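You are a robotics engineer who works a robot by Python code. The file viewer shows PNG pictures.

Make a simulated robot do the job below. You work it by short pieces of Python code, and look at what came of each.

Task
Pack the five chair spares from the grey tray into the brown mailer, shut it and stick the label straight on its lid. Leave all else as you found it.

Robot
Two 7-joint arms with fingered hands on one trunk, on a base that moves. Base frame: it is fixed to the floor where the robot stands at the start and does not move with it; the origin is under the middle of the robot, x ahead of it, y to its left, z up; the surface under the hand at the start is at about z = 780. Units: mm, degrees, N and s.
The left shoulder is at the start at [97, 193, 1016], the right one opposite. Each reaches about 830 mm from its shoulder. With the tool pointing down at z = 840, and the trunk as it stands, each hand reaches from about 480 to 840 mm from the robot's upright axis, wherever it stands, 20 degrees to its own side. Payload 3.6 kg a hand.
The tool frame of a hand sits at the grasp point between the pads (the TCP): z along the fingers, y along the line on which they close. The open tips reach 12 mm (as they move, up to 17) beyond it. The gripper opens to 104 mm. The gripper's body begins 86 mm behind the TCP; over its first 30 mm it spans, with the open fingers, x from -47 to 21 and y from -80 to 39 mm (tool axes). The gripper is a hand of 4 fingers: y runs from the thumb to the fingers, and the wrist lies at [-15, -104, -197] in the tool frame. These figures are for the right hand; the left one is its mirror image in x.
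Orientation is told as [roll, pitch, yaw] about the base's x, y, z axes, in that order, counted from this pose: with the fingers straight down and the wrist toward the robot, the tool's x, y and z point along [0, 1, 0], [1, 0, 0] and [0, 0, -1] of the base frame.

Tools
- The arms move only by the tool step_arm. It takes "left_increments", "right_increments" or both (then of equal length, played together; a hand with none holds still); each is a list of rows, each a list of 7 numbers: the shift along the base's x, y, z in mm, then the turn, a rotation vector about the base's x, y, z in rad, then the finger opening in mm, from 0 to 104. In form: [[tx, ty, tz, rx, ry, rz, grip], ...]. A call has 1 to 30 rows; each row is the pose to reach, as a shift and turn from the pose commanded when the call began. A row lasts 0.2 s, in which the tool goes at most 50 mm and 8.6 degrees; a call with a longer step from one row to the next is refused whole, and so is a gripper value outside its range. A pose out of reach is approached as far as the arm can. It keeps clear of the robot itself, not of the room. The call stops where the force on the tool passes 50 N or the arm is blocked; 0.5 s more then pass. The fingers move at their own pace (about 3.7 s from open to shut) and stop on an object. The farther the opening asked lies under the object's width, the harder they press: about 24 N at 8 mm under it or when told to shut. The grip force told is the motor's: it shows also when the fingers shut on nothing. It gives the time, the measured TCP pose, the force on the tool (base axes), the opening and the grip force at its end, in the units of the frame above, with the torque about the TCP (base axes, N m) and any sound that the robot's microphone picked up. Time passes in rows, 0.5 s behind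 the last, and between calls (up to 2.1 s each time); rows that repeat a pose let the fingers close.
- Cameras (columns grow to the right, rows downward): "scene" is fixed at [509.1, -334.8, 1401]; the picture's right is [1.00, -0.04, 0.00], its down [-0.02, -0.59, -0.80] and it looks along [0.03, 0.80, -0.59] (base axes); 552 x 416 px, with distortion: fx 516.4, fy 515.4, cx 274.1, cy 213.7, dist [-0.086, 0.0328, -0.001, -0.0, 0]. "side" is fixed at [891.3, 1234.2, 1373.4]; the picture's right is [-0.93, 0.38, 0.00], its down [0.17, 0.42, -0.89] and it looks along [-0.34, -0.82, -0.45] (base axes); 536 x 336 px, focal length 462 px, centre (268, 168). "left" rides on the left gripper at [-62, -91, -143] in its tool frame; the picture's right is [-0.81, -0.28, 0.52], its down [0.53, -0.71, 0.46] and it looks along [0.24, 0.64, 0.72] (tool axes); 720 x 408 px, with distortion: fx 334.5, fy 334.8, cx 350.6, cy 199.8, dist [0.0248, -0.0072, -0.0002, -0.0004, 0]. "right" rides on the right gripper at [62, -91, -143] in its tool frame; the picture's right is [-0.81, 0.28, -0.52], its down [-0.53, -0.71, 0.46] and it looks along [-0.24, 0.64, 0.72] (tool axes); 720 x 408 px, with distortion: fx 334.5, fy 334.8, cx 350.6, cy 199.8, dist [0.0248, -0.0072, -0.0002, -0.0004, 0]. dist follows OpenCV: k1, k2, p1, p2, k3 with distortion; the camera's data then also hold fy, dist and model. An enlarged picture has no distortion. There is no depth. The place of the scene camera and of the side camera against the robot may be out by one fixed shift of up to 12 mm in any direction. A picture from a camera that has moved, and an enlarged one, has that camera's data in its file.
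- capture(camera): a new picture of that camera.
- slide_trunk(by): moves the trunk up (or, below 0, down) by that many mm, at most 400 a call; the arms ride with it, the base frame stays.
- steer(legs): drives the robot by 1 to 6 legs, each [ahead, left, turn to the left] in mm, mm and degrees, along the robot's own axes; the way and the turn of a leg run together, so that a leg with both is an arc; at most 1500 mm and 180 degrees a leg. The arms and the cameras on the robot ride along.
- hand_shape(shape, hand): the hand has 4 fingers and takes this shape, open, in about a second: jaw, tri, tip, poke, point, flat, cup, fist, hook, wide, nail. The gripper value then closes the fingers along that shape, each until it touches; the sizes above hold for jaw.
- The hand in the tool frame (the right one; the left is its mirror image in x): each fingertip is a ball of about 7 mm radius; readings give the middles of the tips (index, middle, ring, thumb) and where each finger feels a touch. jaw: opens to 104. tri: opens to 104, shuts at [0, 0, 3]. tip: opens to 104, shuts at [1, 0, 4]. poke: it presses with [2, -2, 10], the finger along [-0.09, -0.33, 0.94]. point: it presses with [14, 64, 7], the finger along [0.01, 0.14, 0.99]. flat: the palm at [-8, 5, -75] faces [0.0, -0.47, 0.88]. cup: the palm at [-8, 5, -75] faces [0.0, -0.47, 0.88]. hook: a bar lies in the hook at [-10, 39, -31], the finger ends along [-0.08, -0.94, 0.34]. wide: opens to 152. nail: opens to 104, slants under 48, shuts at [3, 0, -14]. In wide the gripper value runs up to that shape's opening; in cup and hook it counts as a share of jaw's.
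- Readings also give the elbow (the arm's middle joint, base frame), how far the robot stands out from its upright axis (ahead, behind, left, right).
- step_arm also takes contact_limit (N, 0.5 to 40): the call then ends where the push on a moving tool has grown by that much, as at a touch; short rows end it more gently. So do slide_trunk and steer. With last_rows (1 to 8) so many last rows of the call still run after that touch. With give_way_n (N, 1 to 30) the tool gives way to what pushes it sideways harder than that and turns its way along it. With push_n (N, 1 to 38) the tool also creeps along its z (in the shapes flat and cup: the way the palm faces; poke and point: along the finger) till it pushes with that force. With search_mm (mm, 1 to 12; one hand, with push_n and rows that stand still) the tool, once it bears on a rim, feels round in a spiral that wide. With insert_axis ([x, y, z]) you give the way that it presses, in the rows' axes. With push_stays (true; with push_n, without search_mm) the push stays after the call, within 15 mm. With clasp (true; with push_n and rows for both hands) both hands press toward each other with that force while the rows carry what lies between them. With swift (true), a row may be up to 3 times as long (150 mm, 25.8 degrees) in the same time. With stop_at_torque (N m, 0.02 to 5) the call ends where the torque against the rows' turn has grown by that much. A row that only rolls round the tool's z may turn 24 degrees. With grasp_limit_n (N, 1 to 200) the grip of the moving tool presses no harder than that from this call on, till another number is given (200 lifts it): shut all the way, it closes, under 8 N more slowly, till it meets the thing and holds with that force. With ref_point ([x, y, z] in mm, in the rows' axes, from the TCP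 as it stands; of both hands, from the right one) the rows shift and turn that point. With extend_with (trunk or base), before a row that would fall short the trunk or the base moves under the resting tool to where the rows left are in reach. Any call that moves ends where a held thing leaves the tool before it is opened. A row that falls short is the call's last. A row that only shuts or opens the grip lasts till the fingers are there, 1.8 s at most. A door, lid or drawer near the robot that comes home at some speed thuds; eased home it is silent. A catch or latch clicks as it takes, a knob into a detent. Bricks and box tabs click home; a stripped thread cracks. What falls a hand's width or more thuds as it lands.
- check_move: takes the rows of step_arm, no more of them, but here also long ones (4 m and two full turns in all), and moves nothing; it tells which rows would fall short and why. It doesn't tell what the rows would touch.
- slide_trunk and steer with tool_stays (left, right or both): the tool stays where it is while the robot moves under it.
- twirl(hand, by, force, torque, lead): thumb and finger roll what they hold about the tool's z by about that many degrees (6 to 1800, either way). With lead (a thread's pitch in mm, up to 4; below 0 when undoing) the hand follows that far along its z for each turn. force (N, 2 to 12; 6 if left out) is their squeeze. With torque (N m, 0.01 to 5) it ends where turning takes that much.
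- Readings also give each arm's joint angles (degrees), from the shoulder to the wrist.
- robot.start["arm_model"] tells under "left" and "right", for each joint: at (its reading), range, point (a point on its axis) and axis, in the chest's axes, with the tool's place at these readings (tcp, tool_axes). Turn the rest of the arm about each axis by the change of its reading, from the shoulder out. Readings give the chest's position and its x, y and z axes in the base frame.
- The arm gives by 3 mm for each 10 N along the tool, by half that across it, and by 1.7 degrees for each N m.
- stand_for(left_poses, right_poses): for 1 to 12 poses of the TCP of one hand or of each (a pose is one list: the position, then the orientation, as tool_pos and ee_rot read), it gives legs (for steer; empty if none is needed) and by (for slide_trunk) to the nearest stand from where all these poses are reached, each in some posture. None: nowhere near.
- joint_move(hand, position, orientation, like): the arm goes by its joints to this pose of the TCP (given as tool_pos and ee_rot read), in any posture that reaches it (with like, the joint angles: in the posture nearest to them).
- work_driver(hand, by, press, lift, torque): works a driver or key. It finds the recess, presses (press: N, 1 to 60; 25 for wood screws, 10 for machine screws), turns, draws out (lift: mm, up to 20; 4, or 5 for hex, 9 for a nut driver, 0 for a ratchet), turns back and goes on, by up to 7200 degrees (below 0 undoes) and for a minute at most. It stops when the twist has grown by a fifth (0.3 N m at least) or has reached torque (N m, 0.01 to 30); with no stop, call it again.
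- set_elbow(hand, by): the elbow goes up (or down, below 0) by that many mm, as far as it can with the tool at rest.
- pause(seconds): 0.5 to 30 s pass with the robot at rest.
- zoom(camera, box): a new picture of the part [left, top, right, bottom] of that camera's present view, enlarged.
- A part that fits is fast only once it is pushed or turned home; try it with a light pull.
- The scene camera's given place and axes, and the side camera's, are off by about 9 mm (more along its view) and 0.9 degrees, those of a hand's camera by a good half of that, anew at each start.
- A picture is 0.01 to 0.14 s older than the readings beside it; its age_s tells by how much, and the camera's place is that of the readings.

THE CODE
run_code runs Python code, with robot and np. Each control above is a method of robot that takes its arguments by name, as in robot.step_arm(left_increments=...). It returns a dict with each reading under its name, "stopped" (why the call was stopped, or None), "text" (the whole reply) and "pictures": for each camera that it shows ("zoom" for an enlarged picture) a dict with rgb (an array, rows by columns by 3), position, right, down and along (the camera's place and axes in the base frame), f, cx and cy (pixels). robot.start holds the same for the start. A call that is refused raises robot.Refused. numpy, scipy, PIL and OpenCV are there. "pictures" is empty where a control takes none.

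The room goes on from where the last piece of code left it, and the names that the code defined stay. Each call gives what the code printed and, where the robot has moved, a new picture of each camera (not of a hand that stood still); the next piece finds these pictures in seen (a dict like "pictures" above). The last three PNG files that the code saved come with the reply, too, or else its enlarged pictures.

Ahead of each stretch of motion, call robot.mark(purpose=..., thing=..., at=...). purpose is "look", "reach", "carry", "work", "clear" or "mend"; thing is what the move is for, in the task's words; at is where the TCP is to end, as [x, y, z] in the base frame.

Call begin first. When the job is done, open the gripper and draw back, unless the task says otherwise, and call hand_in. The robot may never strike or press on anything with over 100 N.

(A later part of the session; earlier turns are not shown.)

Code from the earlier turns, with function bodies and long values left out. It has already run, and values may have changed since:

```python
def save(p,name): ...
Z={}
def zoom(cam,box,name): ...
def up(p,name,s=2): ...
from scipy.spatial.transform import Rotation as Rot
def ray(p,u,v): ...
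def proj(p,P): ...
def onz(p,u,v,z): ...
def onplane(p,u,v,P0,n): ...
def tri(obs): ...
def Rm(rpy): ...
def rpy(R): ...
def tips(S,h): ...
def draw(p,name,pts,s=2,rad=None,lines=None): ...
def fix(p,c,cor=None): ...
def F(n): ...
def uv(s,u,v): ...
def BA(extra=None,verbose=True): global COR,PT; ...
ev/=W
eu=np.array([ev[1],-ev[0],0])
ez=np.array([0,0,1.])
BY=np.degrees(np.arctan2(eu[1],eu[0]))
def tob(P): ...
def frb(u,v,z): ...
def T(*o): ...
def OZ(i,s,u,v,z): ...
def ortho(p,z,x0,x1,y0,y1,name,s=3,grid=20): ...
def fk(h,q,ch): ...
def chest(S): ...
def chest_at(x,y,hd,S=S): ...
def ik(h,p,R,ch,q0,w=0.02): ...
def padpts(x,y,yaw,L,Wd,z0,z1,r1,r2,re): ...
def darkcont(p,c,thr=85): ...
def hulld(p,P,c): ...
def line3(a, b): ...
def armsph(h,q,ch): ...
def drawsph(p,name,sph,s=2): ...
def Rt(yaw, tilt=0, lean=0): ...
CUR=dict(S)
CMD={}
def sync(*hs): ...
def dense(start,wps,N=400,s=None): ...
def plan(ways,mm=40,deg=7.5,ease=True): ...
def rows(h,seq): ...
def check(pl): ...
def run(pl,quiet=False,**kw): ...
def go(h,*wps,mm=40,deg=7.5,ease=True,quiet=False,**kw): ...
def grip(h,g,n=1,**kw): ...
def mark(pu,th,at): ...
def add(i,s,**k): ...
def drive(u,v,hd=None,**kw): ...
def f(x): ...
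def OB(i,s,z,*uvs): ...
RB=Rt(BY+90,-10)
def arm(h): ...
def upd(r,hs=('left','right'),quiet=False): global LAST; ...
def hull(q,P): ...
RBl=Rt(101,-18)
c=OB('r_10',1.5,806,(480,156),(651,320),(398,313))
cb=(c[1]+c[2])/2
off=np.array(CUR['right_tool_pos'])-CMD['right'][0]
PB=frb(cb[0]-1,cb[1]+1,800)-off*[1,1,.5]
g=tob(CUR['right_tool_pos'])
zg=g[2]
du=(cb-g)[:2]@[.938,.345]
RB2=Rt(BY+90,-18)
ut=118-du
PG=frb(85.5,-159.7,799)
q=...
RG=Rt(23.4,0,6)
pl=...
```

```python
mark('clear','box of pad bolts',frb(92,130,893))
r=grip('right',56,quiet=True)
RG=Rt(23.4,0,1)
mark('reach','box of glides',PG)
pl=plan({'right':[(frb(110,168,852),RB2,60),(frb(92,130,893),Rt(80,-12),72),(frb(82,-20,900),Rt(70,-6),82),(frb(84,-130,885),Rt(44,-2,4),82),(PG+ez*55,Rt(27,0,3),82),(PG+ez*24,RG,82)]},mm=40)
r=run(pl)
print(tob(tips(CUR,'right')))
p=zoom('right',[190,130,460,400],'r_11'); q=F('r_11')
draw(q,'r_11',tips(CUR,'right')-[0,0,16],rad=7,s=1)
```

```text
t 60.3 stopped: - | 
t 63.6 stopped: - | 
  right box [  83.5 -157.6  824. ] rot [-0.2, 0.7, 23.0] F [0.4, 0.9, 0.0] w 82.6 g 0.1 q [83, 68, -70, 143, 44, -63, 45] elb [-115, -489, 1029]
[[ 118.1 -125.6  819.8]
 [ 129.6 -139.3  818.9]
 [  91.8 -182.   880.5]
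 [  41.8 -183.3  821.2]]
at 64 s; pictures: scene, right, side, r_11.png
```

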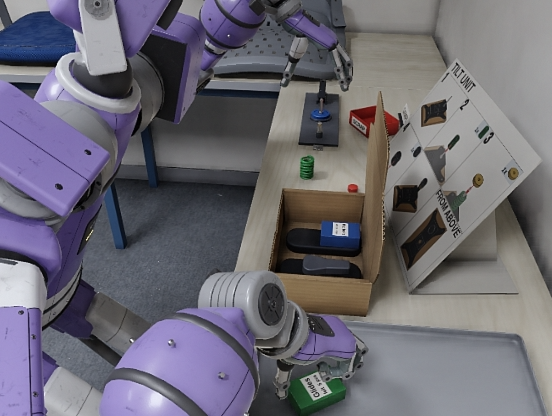

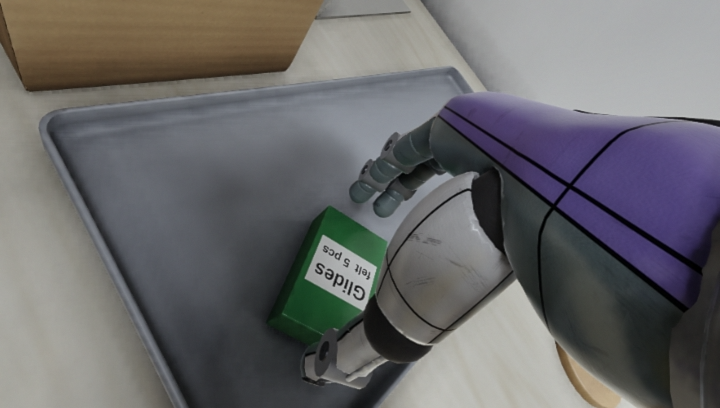

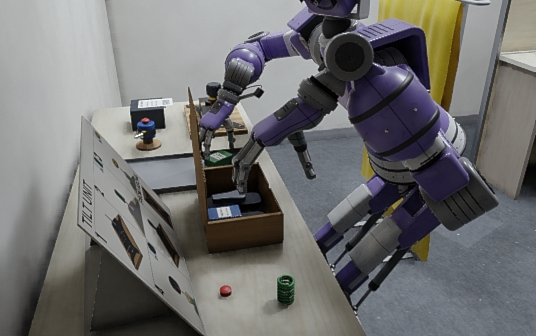

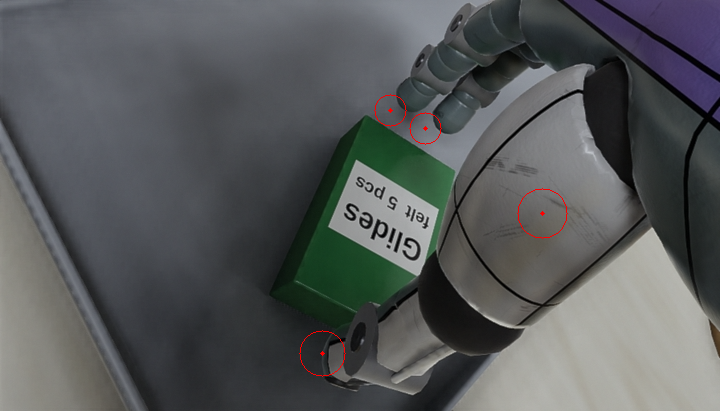

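```python
Z['s_f']=seen['scene']; print('blue',OB('s_f',1,825,(322.5,221),(321,237),(360,240)))
r=go('right',(PG+ez*14,RG,82),(PG,RG,82),mm=10,contact_limit=6)
r=grip('right',56)
zg=CUR['right_tool_pos'][2]; RB3=Rt(BY+90,0,1)
if CUR['right_grasp_force']>8:
    mark('carry','box of glides',frb(55,166,zg+19))
    r=go('right',(PG+ez*35,Rt(28,0,2),56),(frb(80,-110,892),Rt(55,0,2),56),(frb(62,0,902),RB3,56),(frb(56,130,895),RB3,56),(frb(55,166,865),RB3,56),(frb(55,166,zg+31),RB3,56),mm=40)
    if not r['stopped']: r=go('right',(frb(55,166,zg+17.5),RB3,56),mm=6,contact_limit=4)
    p=zoom('left',[500,20,720,300],'l_6')
```

```text
blue [[ 82.  190.  825. ]
 [ 81.  141.7 825. ]
 [150.4 140.2 825. ]]
t 65.0 stopped: - | 
  right box [  84.6 -158.4  800.3] rot [-0.2, 0.7, 23.0] F [0.4, -0.5, 0.4] w 82.6 g 0.0 q [80, 68, -72, 141, 39, -61, 45] elb [-117, -487, 1019]
t 66.3 stopped: - | right_touch: [[9.5, 35.1, 4.6], [-8.4, 35.4, 4.4], -, [-0.3, -33.9, 2.9]]
  right box [  84.4 -158.5  800.3] rot [-0.3, 0.7, 23.0] F [-0.09, -0.18, -0.09] w 60.3 g 20.7 q [80, 68, -72, 141, 39, -61, 45] elb [-117, -487, 1019]
t 69.8 stopped: - | right_touch: [[8.7, 35.3, 4.9], [-8.4, 35.7, 3.9], -, [0.1, -35.7, 2.8]]
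  right box [ 52.2 165.8 833.6] rot [0.0, 0.5, 80.5] F [-0.6, -0.7, -0.2] w 60.8 g 15.0 q [100, 8, -83, 107, 66, -63, 6] elb [67, -224, 993]
t 71.1 stopped: - | right_touch: [[9.1, 35.5, 4.3], [-9.2, 34.5, 3.7], -, [-0.2, -33.6, 2.8]]
  right box [ 53.5 166.8 819.2] rot [-0.1, 0.9, 80.5] F [-0.4, -1.1, 1.0] w 61.3 g 18.2 q [99, 7, -84, 105, 65, -62, 5] elb [65, -221, 988]
at 71 s; pictures: scene, right, side, l_6.png
```

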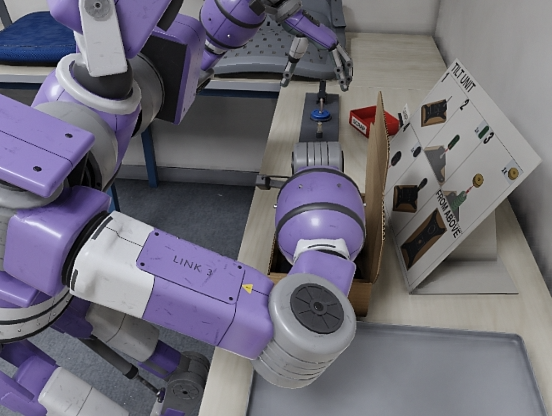

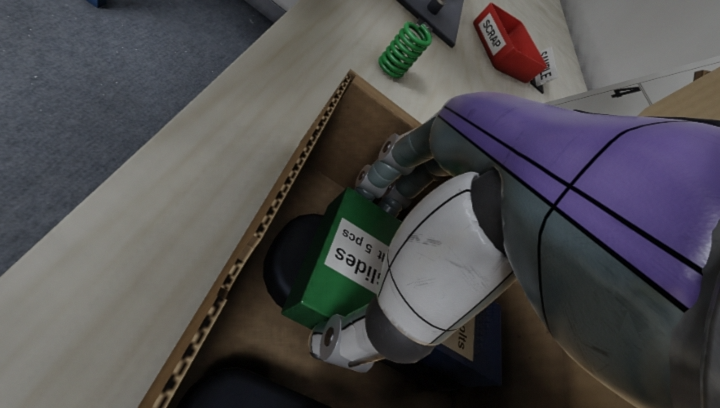

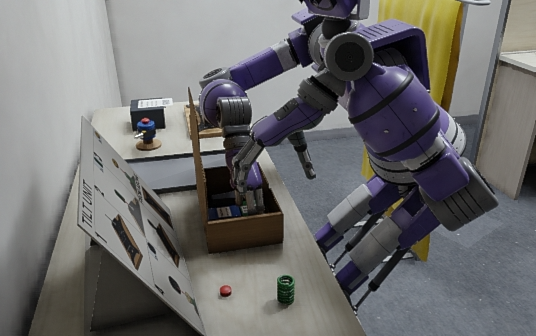

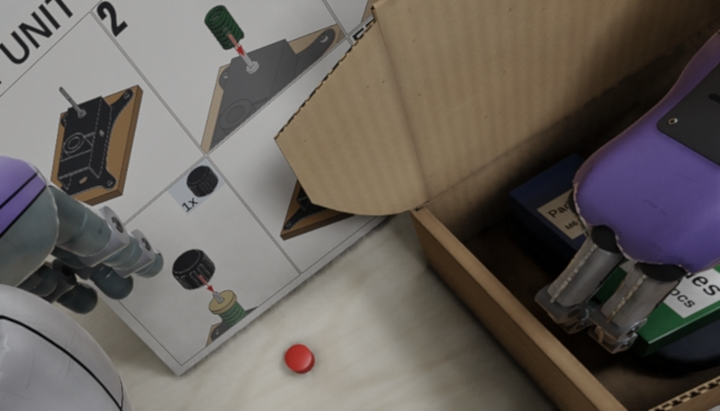

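```python
for u,v in [(287,206),(298,200),(545,0),(600,418),(950,203),(310,230),(520,435),(890,0),(975,160),(233,345),(168,45),(180,85),(190,0)]:
    print((u,v),tob(onplane(F('l_2'),*uv(2,u,v),frb(158.3,0,0),eu)))
print(T(('s_far',2,717,112),('d_lid',2,481,263))[1],T(('s_far',2,771,518),('d_lid',2,426,46))[1],T(('s_lid2',2,602,482),('d_lid',2,432,233))[1],tob(PT['wl']))
print('shoulder',T(('l_2',2,287,206),('r_4',2,1396,98),('l_2',2,287,206))[1])
BM=np.c_[eu,ev,ez]
def rot(ax,d): return Rot.from_rotvec(np.radians(d)*np.array(ax)).as_matrix()
def side(h,dip=40):
    s=1 if h=='right' else -1
    z=s*ev*np.cos(np.radians(dip))-ez*np.sin(np.radians(dip)); y=eu; return np.c_[np.cross(y,z),y,z]
for u0,v0 in [(-420,110),(-460,110)]:
    b=frb(u0,v0,0); ch=chest_at(b[0],b[1],BY,CUR); q=CUR['right_joint angles']; print(u0,v0)
    for nm,P,R in [('pre',frb(159.5,-5,1085),side('right')),('flap0',frb(159.5,35,1052),side('right')),('flap1',frb(110,35,1000),rot(ev,-50)@side('right')),('w0',frb(159.5,-41,950),side('right')),('w1',frb(110,45,950),rot(ez,-45)@side('right')),('tuck',frb(-10,124,885),Rt(30,0,-35))]:
        q,e=ik('right',P,R,ch,q); print(nm,q,round(e,1),tob(fk('right',q,ch)[2][[3,5]]).round().tolist())
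    q=CUR['left_joint angles']
    for nm,P,R in [('w0',frb(159.5,289,950),side('left')),('w1',frb(110,203,950),rot(ez,45)@side('left')),('lid0',frb(160,190,995),side('left')),('lid1',frb(30,170,865),rot(ev,-30)@side('left',55))]:
        q,e=ik('left',P,R,ch,q); print(nm,q,round(e,1),tob(fk('left',q,ch)[2][[3,5]]).round().tolist())
```

```text
(287, 206) [ 158.3  236.1 1009. ]
(298, 200) [ 158.3  231.1 1008.3]
(545, 0) [ 158.3  112.7 1009.9]
(600, 418) [158.3 203.6 854.9]
(950, 203) [158.3  25.4 854.1]
(310, 230) [158.3 236.7 997.3]
(520, 435) [158.3 238.4 870.2]
(890, 0) [158.3  13.4 940.2]
(975, 160) [158.3   9.8 865.3]
(233, 345) [158.3 299.2 980. ]
(168, 45) [ 158.3  223.5 1070.8]
(180, 85) [ 158.3  231.  1060.1]
(190, 0) [ 158.3  206.5 1075.8]
[ 162.2  224.  1071.5] [ 161.4   19.5 1071.1] [161.6 -52.3 979.1] [160.5 299.8 979.5]
shoulder [ 160.7  237.2 1008.5]
-420 110
pre [106.1  55.4 -51.6 104.3  87.4 -57.3  62.7] 0.0 [[-148.0, -328.0, 1073.0], [55.0, -166.0, 1200.0]]
flap0 [103.4  51.7 -54.5 107.4  78.8 -54.   69.4] 0.0 [[-135.0, -314.0, 1058.0], [55.0, -126.0, 1167.0]]
flap1 [ 46.7  44.7 -21.6 127.   33.3 -16.9  47.4] 0.0 [[-258.0, -296.0, 895.0], [-46.0, -126.0, 994.0]]
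w0 [ 68.9  47.8 -23.  104.   76.9 -59.2  45.8] 0.0 [[-189.0, -307.0, 951.0], [55.0, -202.0, 1065.0]]
w1 [ 62.2  21.2 -35.2 135.5  -0.9 -99.8 103.1] 0.0 [[-172.0, -181.0, 865.0], [-77.0, 5.0, 1065.0]]
tuck [ 68.1  47.4 -68.3 143.   -2.9 -52.7  57.4] 10.8 [[-197.0, -295.0, 929.0], [-144.0, -15.0, 980.0]]
w0 [ 63.7  22.4   8.  101.4  61.4 -88.3  30.7] 0.0 [[-166.0, 424.0, 881.0], [55.0, 450.0, 1065.0]]
w1 [ 49.2  -0.2 -13.6 137.3  -8.9 -95.9  72.1] 0.0 [[-223.0, 293.0, 820.0], [-78.0, 243.0, 1065.0]]
lid0 [ 70.7   4.2   5.8 108.1  43.3 -98.5  37. ] 0.0 [[-125.0, 327.0, 885.0], [56.0, 351.0, 1110.0]]
lid1 [ 18.6   5.1  -3.8 139.7  29.5 -54.7  10.6] 0.0 [[-386.0, 327.0, 801.0], [-137.0, 295.0, 945.0]]
-460 110
pre [107.2  49.2 -51.2  93.7  87.5 -58.8  56.5] 0.0 [[-163.0, -305.0, 1071.0], [55.0, -166.0, 1200.0]]
flap0 [104.4  46.  -54.   96.9  80.4 -54.8  62.4] 0.0 [[-154.0, -292.0, 1055.0], [55.0, -126.0, 1167.0]]
flap1 [ 54.8  43.4 -26.6 118.4  40.3 -14.7  41.5] 0.0 [[-266.0, -289.0, 903.0], [-46.0, -126.0, 994.0]]
w0 [ 76.3  43.9 -27.8  93.4  78.3 -59.   40.8] 0.0 [[-200.0, -291.0, 960.0], [55.0, -202.0, 1065.0]]
w1 [ 66.1  21.  -34.8 127.2   1.8 -94.6 103. ] 0.1 [[-195.0, -180.0, 877.0], [-77.0, 5.0, 1065.0]]
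tuck [ 71.7  46.  -66.5 138.6   2.  -52.1  55.7] 0.0 [[-222.0, -290.0, 935.0], [-155.0, -13.0, 987.0]]
w0 [ 70.3  19.7   6.8  90.8  58.3 -87.2  25.8] 0.0 [[-178.0, 409.0, 898.0], [55.0, 450.0, 1065.0]]
w1 [ 53.2  -3.3 -10.5 128.8  -8.6 -91.6  69. ] 0.0 [[-242.0, 278.0, 830.0], [-78.0, 243.0, 1065.0]]
lid0 [ 75.8   2.3   6.7  97.5  40.6 -95.4  31.8] 0.0 [[-145.0, 317.0, 904.0], [56.0, 351.0, 1110.0]]
lid1 [ 26.1   2.4  -2.5 132.7  30.6 -56.7   8.1] 0.0 [[-385.0, 313.0, 797.0], [-137.0, 295.0, 945.0]]
at 71 s; pictures: none, as the robot has not moved
```

```python
mark('clear','box of glides',frb(55,160,890))
r=grip('right',76,quiet=True)
SR=side('right'); SL=side('left')
mark('reach','tuck flap of the mailer lid',frb(160,-12,1088))
pl=plan({'right':[(frb(55,165,860),RB3,76),(frb(58,140,905),Rt(81,-3),60),(frb(80,10,1020),Rot.from_matrix([Rt(81),SR]).mean([.35,.65]).as_matrix(),36),(frb(125,-18,1080),SR,32),(frb(160,-12,1088),SR,32)]},mm=38)
check(pl); r=run(pl)
```

```text
t 72.4 stopped: - | 
19 rows: every row is in reach
right fingertips at the last pose, as now bent (base frame): [[726.0, 226.0, 1093.0], [724.0, 215.0, 1079.0], [662.0, 167.0, 1107.0], [634.0, 235.0, 1087.0]]
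t 76.7 stopped: - | 
  right box [ 160.3  -12.9 1091.8] rot [49.8, 0.4, -9.6] F [0.2, 0.3, 0.8] w 34.3 g 0.1 q [102, 43, -44, 132, 66, -75, 97] elb [7, -406, 1046]
at 77 s; pictures: scene, right, side
```

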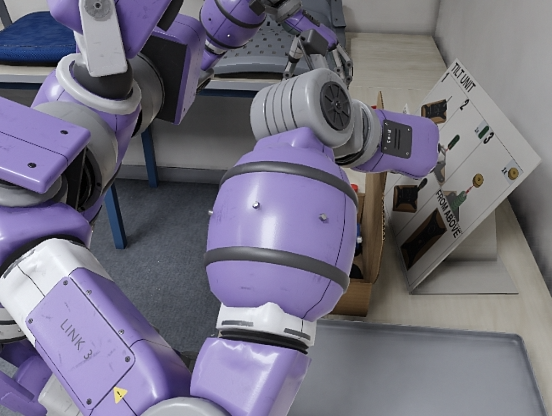

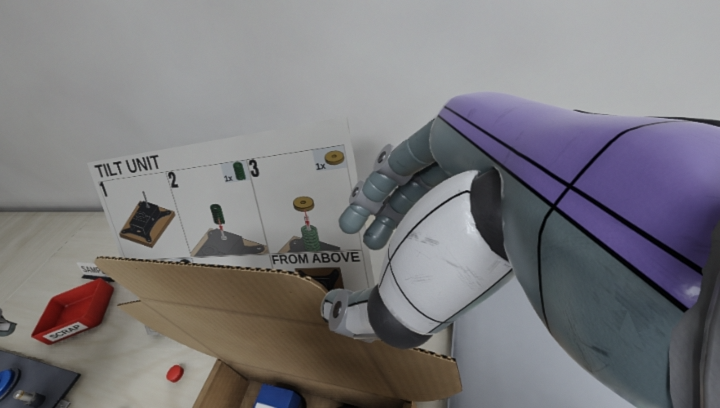

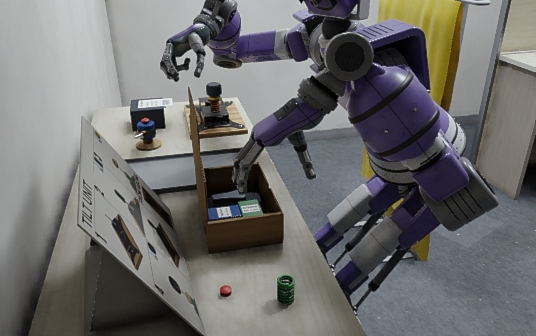

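```python
r=drive(-450,118,tool_stays='right')
print(tob(tips(CUR,'right')))
p=zoom('side',[150,40,300,260],'d_12'); draw(F('d_12'),'d_12',list(tips(CUR,'right'))+[frb(161,19.5,1071),frb(161,224,1071)],s=2)
```

```text
t 81.5 stopped: - | 
  left box [-103.6  515.8 1015.6] rot [0.0, -0.1, -9.2] F [-0.4, 0.1, 0.0] w 103.6 g 0.1 q [17, 64, 60, 133, 82, -104, 20] elb [-387, 601, 996]
  right box [ 158.9  -13.1 1091.8] rot [49.8, 0.3, -9.3] F [0.0, -0.1, 0.6] w 34.3 g 0.0 q [101, 47, -39, 95, 84, -67, 55] elb [-154, -291, 1048]
base [-451.6  115.     0. ] -9.1
[[ 182.7   -4.9 1095. ]
 [ 181.7  -16.1 1081.7]
 [ 152.   -70.7 1108.7]
 [ 135.   -10.6 1090.5]]
at 82 s; pictures: scene, left, side, d_12.png
```

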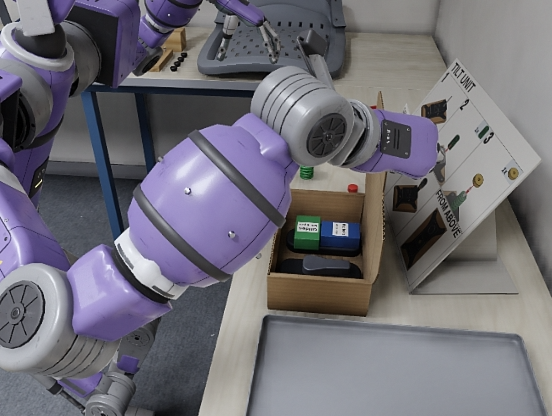

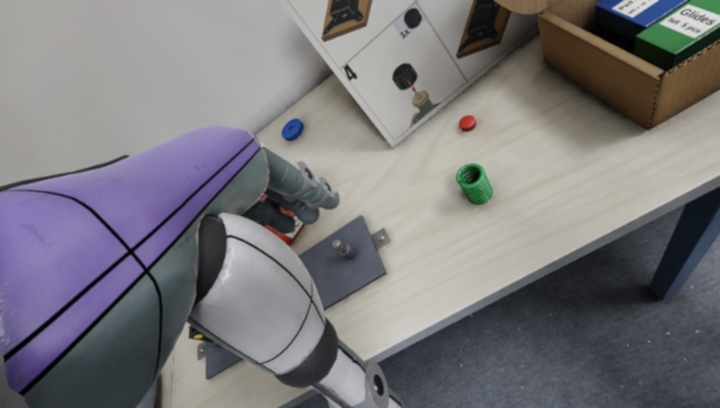

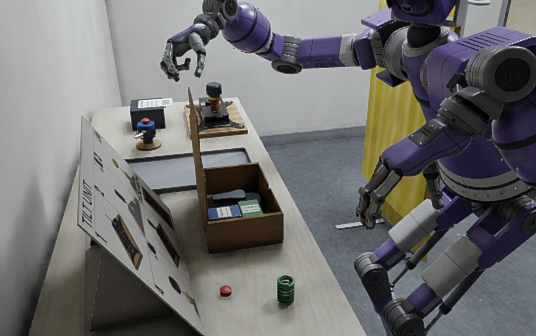

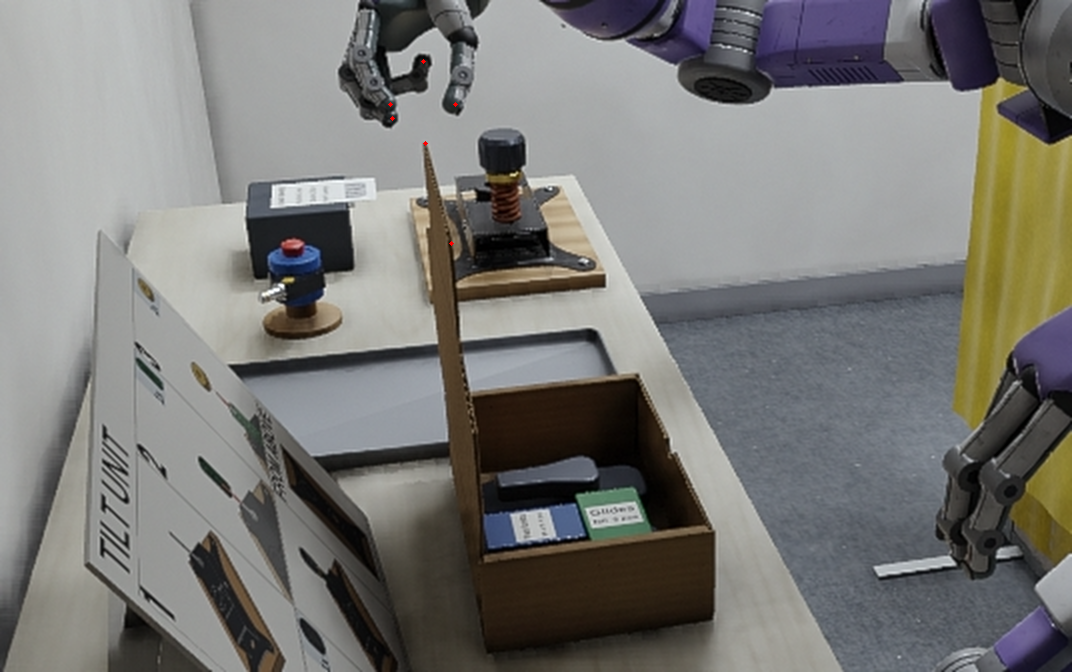

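```python
LU,HZ,FZ=160.5,855.5,1009.
mark('reach','tuck flap of the mailer lid',frb(LU,48,1059))
r=go('right',(frb(LU,48,1059),SR,22),mm=20)
r=grip('right',0,grasp_limit_n=14)
def flap_pose(th,ps,rad=50,off=0):
    t=np.radians(th); return frb(LU-rad*np.sin(t)+off*np.cos(t),48,FZ+rad*np.cos(t)+off*np.sin(t)),rot(ev,-ps)@SR
mark('work','tuck flap of the mailer lid',flap_pose(72,66)[0])
seq=[(*flap_pose(th,min(th*1.15,th+3,66*(th/72)**.8)),0) for th in np.arange(6,73,6)]
r=run({'right':seq})
print(r['right_moment'])
p=zoom('side',[150,60,300,260],'d_12'); draw(F('d_12'),'d_12',[frb(LU,237,FZ)],s=2)
```

```text
t 83.0 stopped: - | 
  right box [ 161.2   47.8 1057.8] rot [49.8, -0.2, -9.4] F [-0.2, 0.2, -0.1] w 22.3 g 0.0 q [98, 42, -43, 99, 75, -62, 63] elb [-139, -268, 1026]
t 84.3 stopped: - | right_touch: [[8.6, -0.8, 3.7], [-9.2, 0.1, 4.5], -, [0.9, -3.7, 3.4]]
  right box [ 161.3   47.8 1057.5] rot [49.8, -0.1, -9.4] F [0.01, -0.1, -0.24] w 0.0 g 14.3 q [98, 42, -43, 99, 75, -62, 63] elb [-139, -268, 1026]
t 87.2 stopped: - | right_touch: [[7.6, 3.0, 5.1], [-7.0, 1.7, 3.4], -, [1.5, 0.1, 3.1]]
  right box [ 109.9   49.  1029.7] rot [50.0, -67.0, -8.8] F [-1.5, 0.6, 8.1] w 0.0 g 14.0 q [54, 43, -28, 117, 19, 1, 50] elb [-261, -278, 898]
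[0.03, -0.06, -0.04]
at 87 s; pictures: scene, right, side, d_12.png
```

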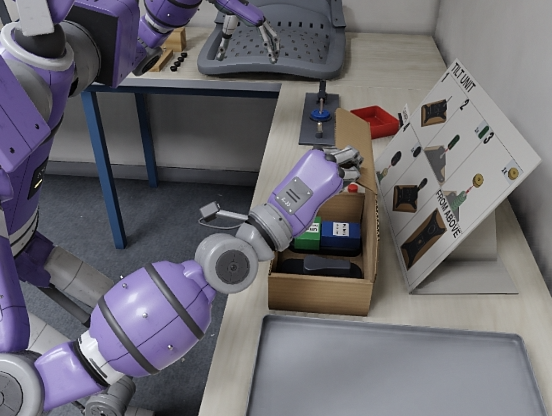

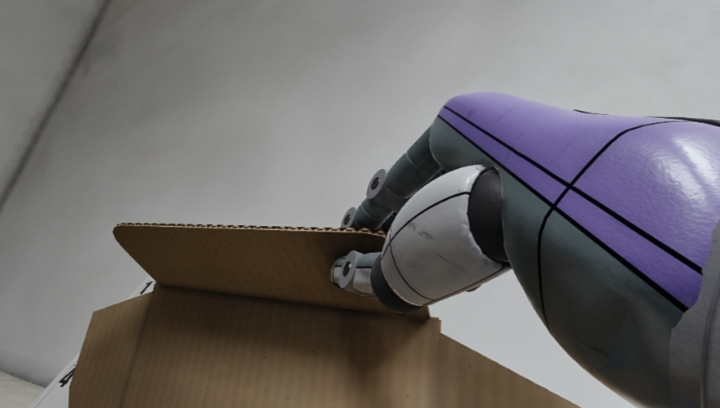

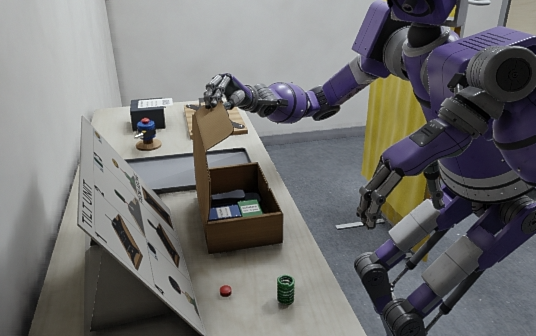

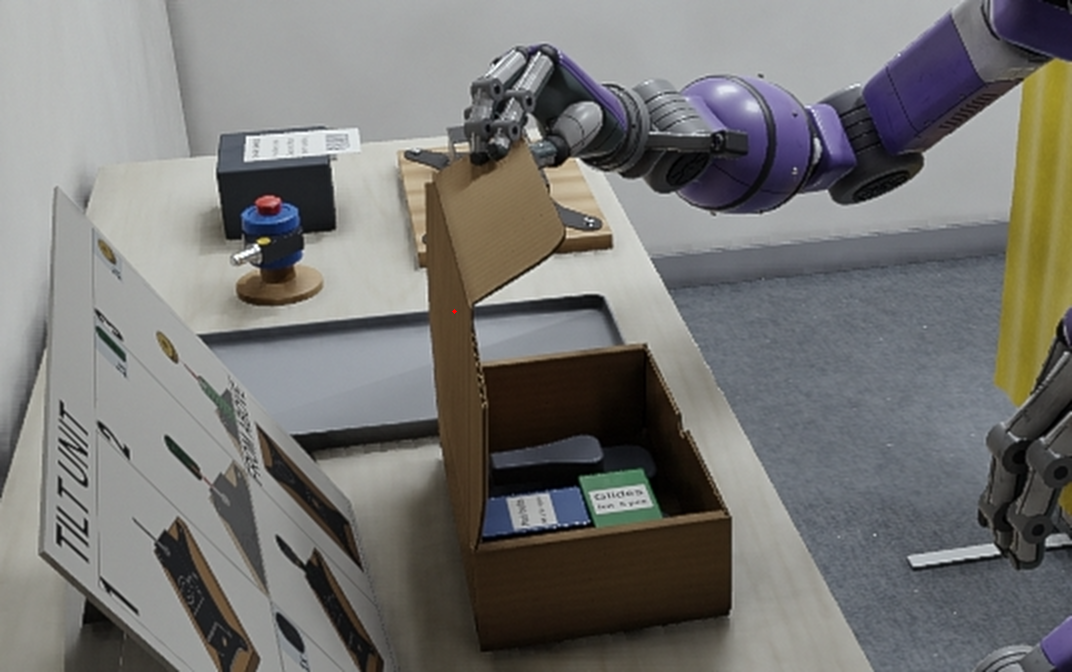

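```python
def OV(i,s,v,*uvs): return np.array([tob(onplane(F(i),*uv(s,a,b),frb(0,v,0),ev)) for a,b in uvs])
print(OV('d_12',2,237,(473,303)),OV('d_12',2,248,(731,515),(477,545)))
def model(al,fl,wr,wl,du=0,dv=0,yaw=0):
    a=np.radians(al); l=np.array([-np.cos(a),0,np.sin(a)]); n=np.array([-np.sin(a),0,-np.cos(a)]); V=np.array([0,1.,0]); H=np.array([LU,0,HZ]); L=FZ-HZ
    out=[[H+V*10.5,H+V*10.5+l*L,H+V*237.5+l*L,H+V*237.5,H+V*10.5]]
    f=l*np.cos(np.radians(fl))+n*np.sin(np.radians(fl))
    out.append([H+l*L+V*v+f*r for v,r in [(16,0),(16,50),(21,61),(32,66),(216,66),(227,61),(232,50),(232,0)]])
    for v0,s,w in ((10.5,-1,wr),(237.5,1,wl)):
        d=s*V*np.cos(np.radians(w))+n*np.sin(np.radians(w))
        out.append([H+V*v0+l*a_+d*b_ for a_,b_ in [(3,0),(6,14),(22,36),(49,55),(75,63),(124,63),(145,0)]])
    out.append([np.array([u,v,855.]) for u,v in [(1.5,0),(161.5,0),(161.5,248),(1.5,248),(1.5,0)]])
    c=np.array([81,124,0]); Rz=rot([0,0,1],yaw)
    return [np.array([frb(*(Rz@(p-c)+c+[du,dv,0])) for p in o]) for o in out]
M=model(85.5,57,0,0)
draw(F('d_12'),'d_12',[],s=2,lines=M)
Z['r_f']=seen['right']; draw(F('r_f'),'r_f',[],s=1,lines=M[1:4])
print(tob(tips(CUR,'right')))
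```

```text
[[ 149.6  237.  1012.9]] [[  2.2 248.  856.5]
 [159.1 248.  859.4]]
[[ 110.9   57.9 1036.9]
 [ 120.5   47.7 1031.4]
 [  87.4  -17.8 1034.3]
 [ 108.3   51.4 1024.3]]
at 87 s; pictures: d_12.png, r_f.png
```

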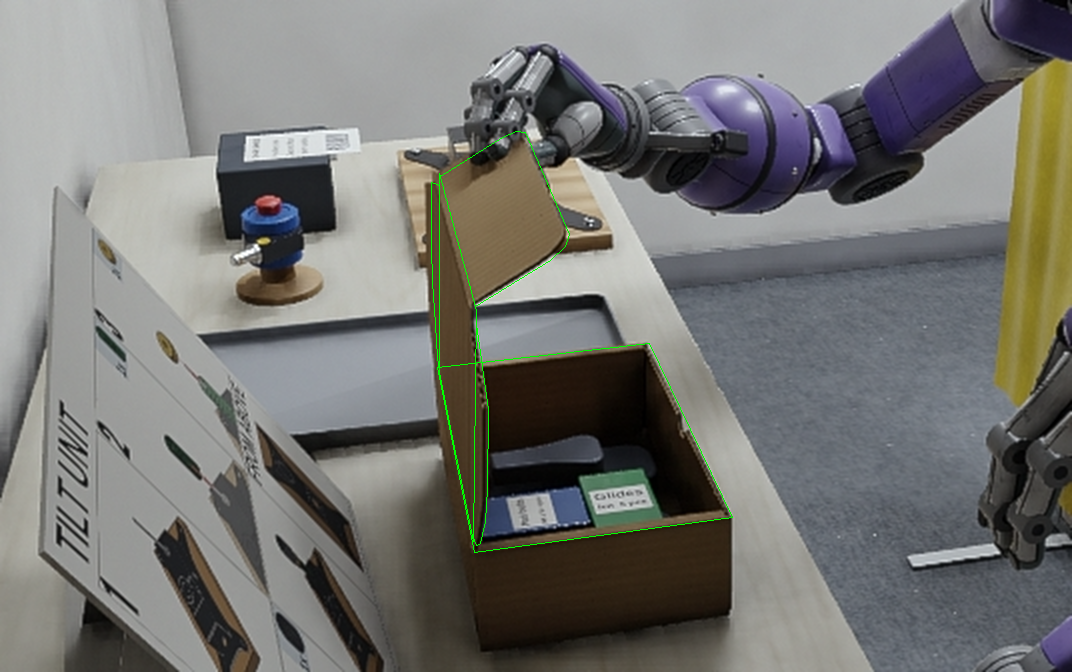

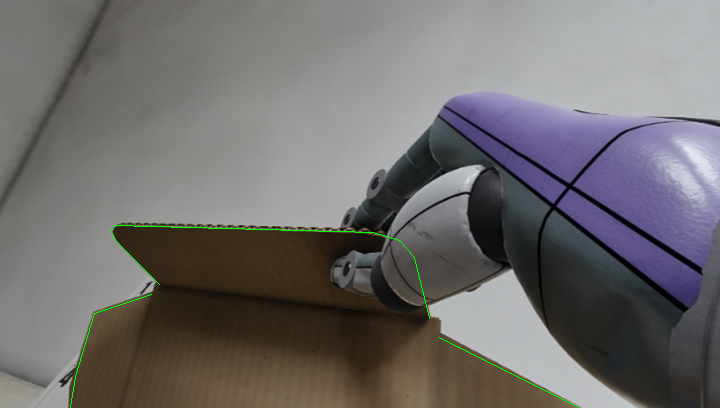

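```python
seq=[]
for k in range(1,9):
    s=k/8; th=np.radians(52.5+(104-52.5)*s); R=rot(ev,-(66+16*s))@SR; g=min(20,5*k)
    tip=frb(149.7-36.5*np.sin(th),48,FZ+36.5*np.cos(th))
    seq.append((tip-R@np.array([-9,6.5+g/2,4])+eu*2.5-ez*5,R,20))
print([tob(s[0]).round().tolist() for s in seq])
mark('work','tuck flap of the mailer lid',seq[-1][0])
r=run({'right':seq}); print(tob(tips(CUR,'right'))); print(arm('right')[:7])
p=zoom('side',[150,60,300,260],'d_12'); draw(F('d_12'),'d_12',[],s=2,lines=model(86,110,0,0))
```

```text
[[109.0, 51.0, 1018.0], [106.0, 51.0, 1012.0], [104.0, 51.0, 1005.0], [103.0, 51.0, 998.0], [103.0, 51.0, 994.0], [103.0, 51.0, 989.0], [104.0, 51.0, 985.0], [105.0, 51.0, 980.0]]
t 89.2 stopped: - | right_touch: [[9.2, 16.1, 4.5], -, [-32.6, 4.9, -31.5], -]
  right box [101.   49.4 985.7] rot [48.8, -82.8, -7.5] F [-2.2, -1.6, 8.6] w 21.7 g 0.1 q [48, 36, -28, 106, 11, 26, 41] elb [-280, -250, 868]
[[  99.    57.6 1006.5]
 [ 113.1   47.2 1001.3]
 [  84.3   -9.9  981.7]
 [ 100.8   52.   968. ]]
[[ -26.4 -112.6  896.3   45. ]
 [ -68.  -138.8  887.4   48. ]
 [-109.6 -165.1  878.5   62. ]
 [-142.9 -186.   871.4   65. ]
 [-176.2 -207.   864.2   60. ]
 [-217.8 -233.3  855.3   50. ]
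 [-279.5 -250.1  867.    58. ]]
at 89 s; pictures: scene, right, side, d_12.png
```

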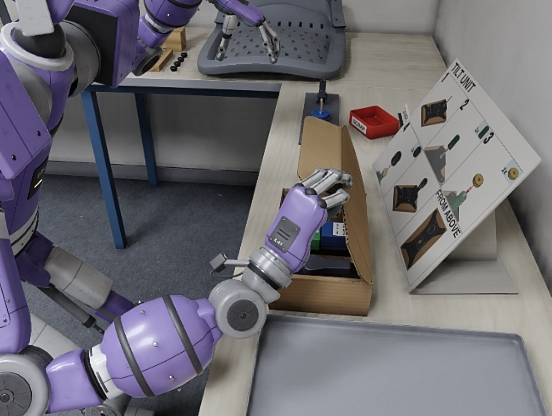

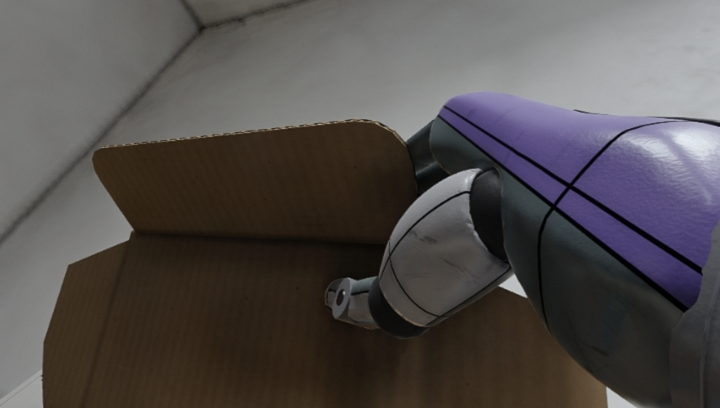

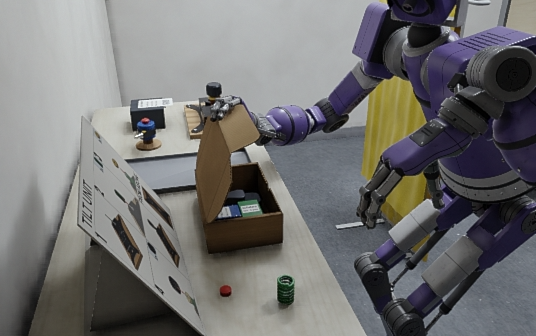

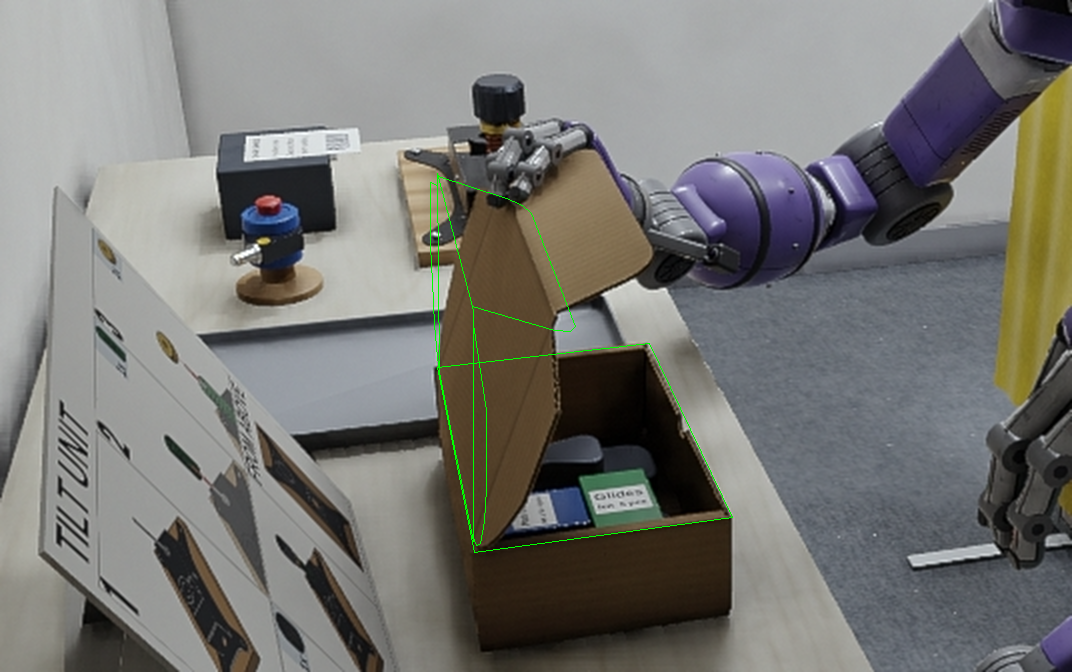

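```python
print(OV('d_12',2,237,(554,315)),OV('d_12',2,232,(636,276)))
draw(F('d_12'),'d_12',[],s=2,lines=model(66.5,43,0,0))
Z['r_f']=seen['right']; draw(F('r_f'),'r_f',[],s=1,lines=model(66.5,43,0,0)[1:4:2])
Z['s_f']=seen['scene']; draw(F('s_f'),'s_f',[],s=2,lines=model(66.5,43,0,0))
```

```text
[[ 104.4  237.  1000.3]] [[  55.3  232.  1017. ]]
at 89 s; pictures: d_12.png, r_f.png, s_f.png
```

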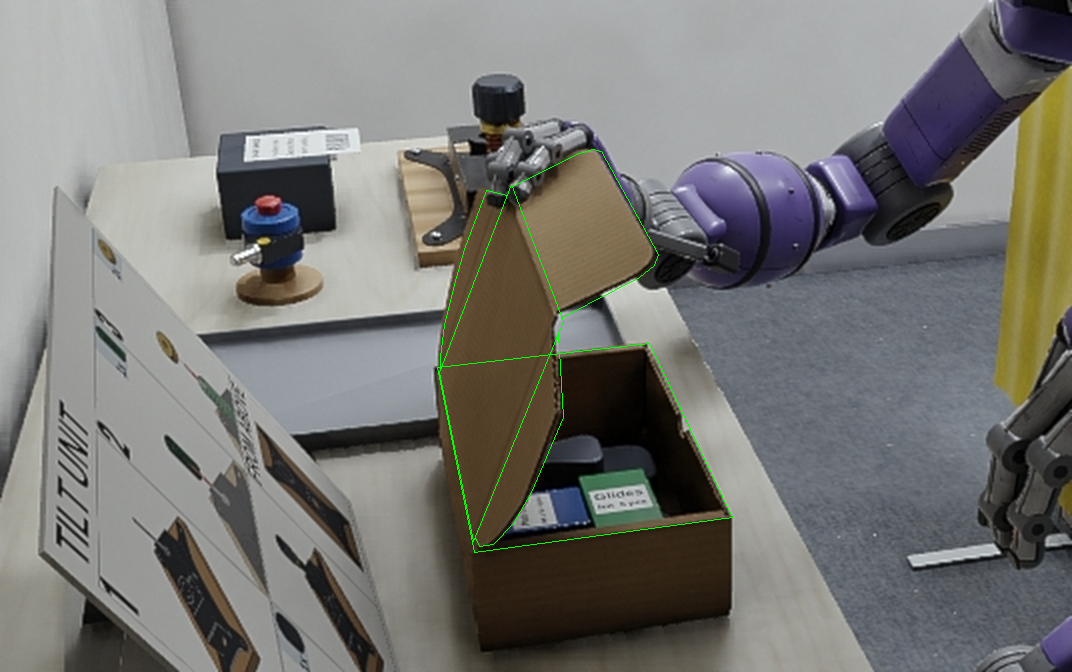

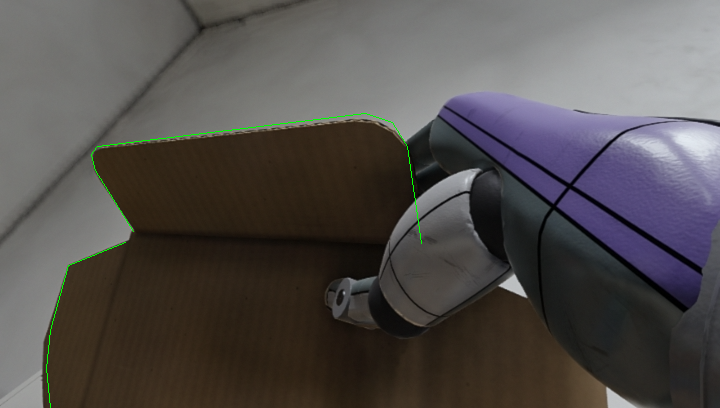

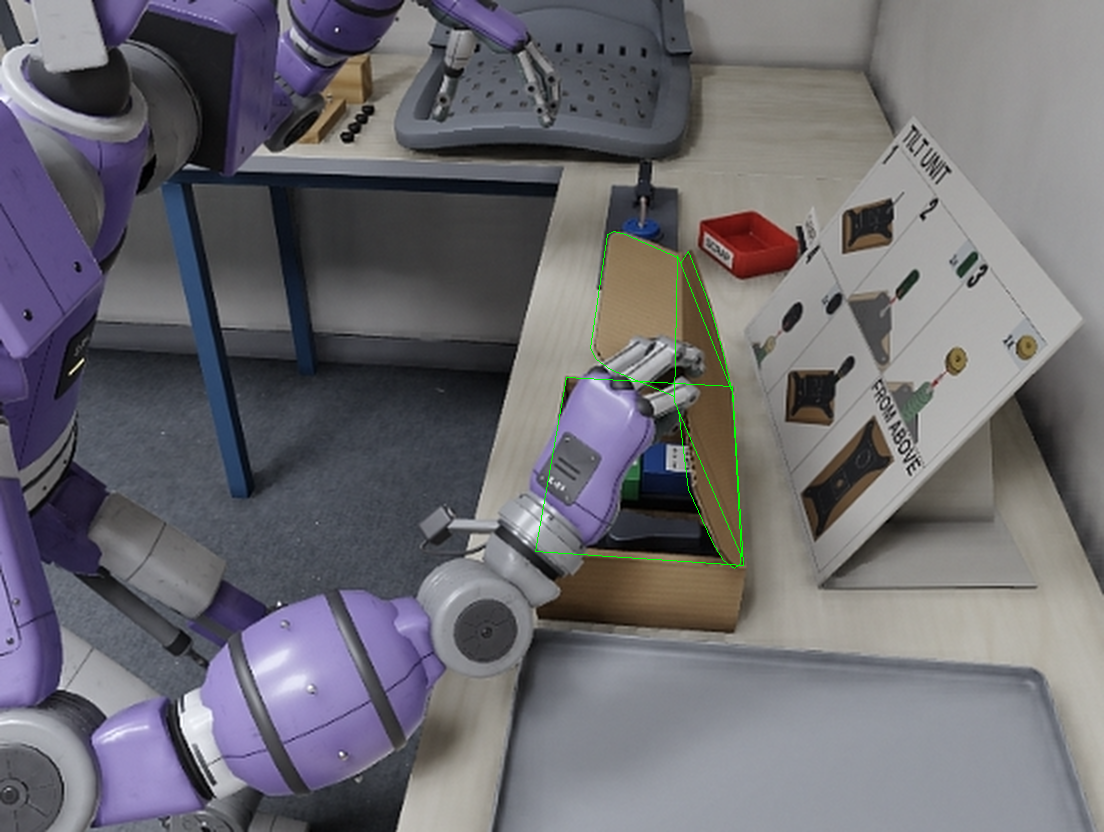

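```python
def pinch_pt(al,fl,r=54,v=48):
    a=np.radians(al); t=np.radians(90-al+fl); L=FZ-HZ
    return frb(LU-L*np.cos(a)-r*np.sin(t),v,HZ+L*np.sin(a)+r*np.cos(t))
P=pinch_pt(76,44); print(tob(P))
mark('mend','tuck flap of the mailer lid',P)
r=go('right',(frb(98,48,1008),rot(ev,-76)@SR,20),(P,rot(ev,-64)@SR,20),mm=14)
print(tob(tips(CUR,'right')))
p=zoom('side',[150,60,300,260],'d_12'); draw(F('d_12'),'d_12',[],s=2,lines=model(78,43,0,0)[1:2])
```

```text
[  77.6   48.  1033.1]
t 90.8 stopped: - | right_touch: [[9.7, 10.5, 3.2], -, -, -]
  right box [  77.9   49.5 1030.6] rot [50.1, -64.0, -9.2] F [1.3, 0.3, 0.6] w 20.2 g 0.1 q [47, 43, -23, 126, 21, -6, 50] elb [-287, -282, 889]
[[  81.2   58.5 1047.1]
 [  94.4   47.2 1041.5]
 [  59.4   -8.5 1032. ]
 [  72.    52.2 1013.9]]
at 91 s; pictures: scene, right, side, d_12.png
```

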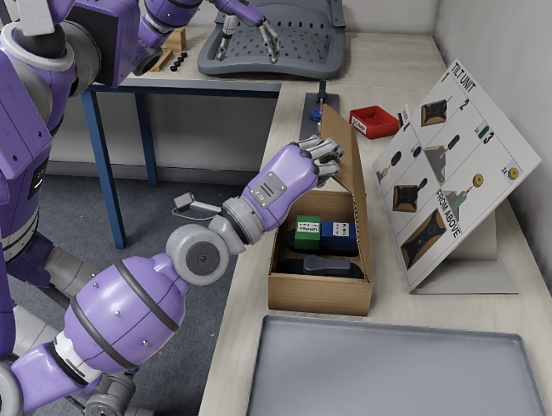

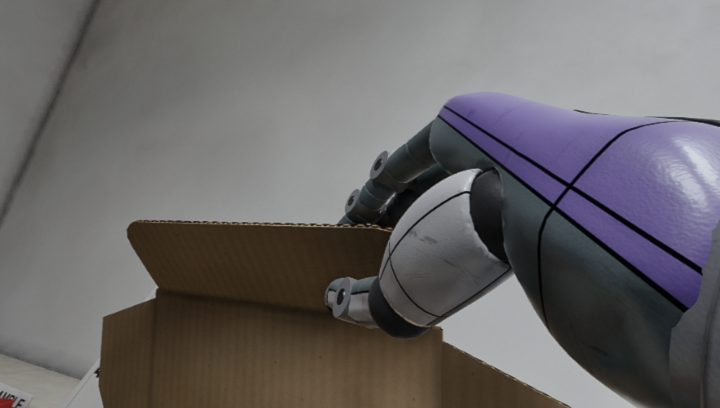

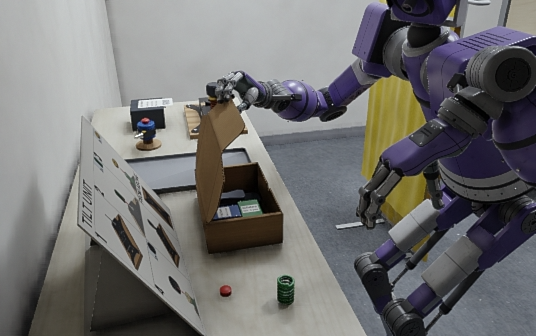

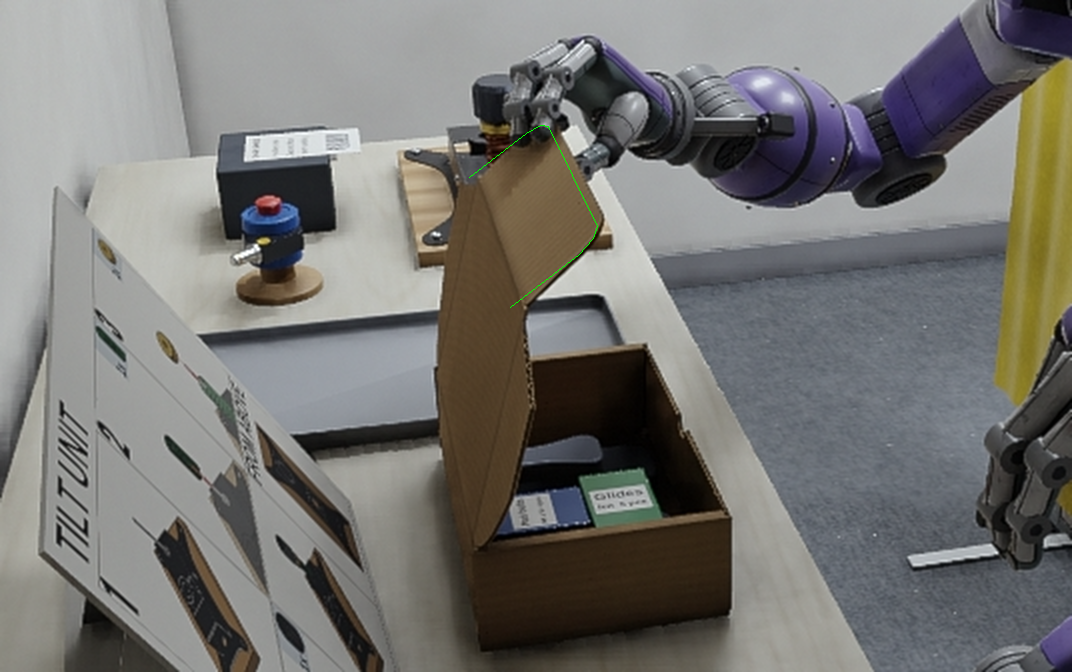

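```python
r=run({'right':[(frb(76,48,1037),rot(ev,-60)@SR,0)]*2},grasp_limit_n=20)
mark('work','tuck flap of the mailer lid',pinch_pt(93,103))
seq=[]
for k in range(1,11):
    s=k/10
    seq.append((pinch_pt(74+19*s**.8,37+66*s,r=53)+(eu*3-ez*4)*min(1,3*s),rot(ev,-(60+23*min(1,s*1.15)))@SR,0))
print([tob(s[0]).round().tolist() for s in seq])
r=run({'right':seq}); print(tob(tips(CUR,'right')),r['right_moment'])
p=zoom('side',[150,60,300,260],'d_12'); draw(F('d_12'),'d_12',[],s=2,lines=model(93,103,0,0)[1::3])
```

```text
t 91.7 stopped: - | right_touch: [-, [-8.4, 7.0, 3.2], -, -]
  right box [  74.9   49.7 1034.6] rot [49.8, -60.0, -8.9] F [0.2, -0.2, 0.7] w 12.4 g 0.0 q [49, 45, -22, 128, 23, -11, 52] elb [-282, -286, 898]
[[83.0, 48.0, 1033.0], [87.0, 48.0, 1030.0], [92.0, 48.0, 1026.0], [95.0, 48.0, 1022.0], [99.0, 48.0, 1018.0], [102.0, 48.0, 1014.0], [106.0, 48.0, 1010.0], [110.0, 48.0, 1005.0], [115.0, 48.0, 1000.0], [119.0, 48.0, 996.0]]
t 94.1 stopped: - | right_touch: [[7.4, 7.6, 2.9], [-9.9, 10.3, 4.6], -, [-0.1, 5.5, -0.2]]
  right box [115.4  50.1 999.6] rot [50.9, -83.8, -9.9] F [-1.6, 1.6, 9.0] w 8.3 g 20.1 q [52, 36, -29, 104, 12, 26, 41] elb [-262, -248, 874]
[[ 112.7   57.7 1012.7]
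 [ 125.8   45.6 1012.5]
 [  91.9  -16.2  998.4]
 [ 115.3   50.2  999.7]] [-0.03, -0.24, -0.05]
at 94 s; pictures: scene, right, side, d_12.png
```

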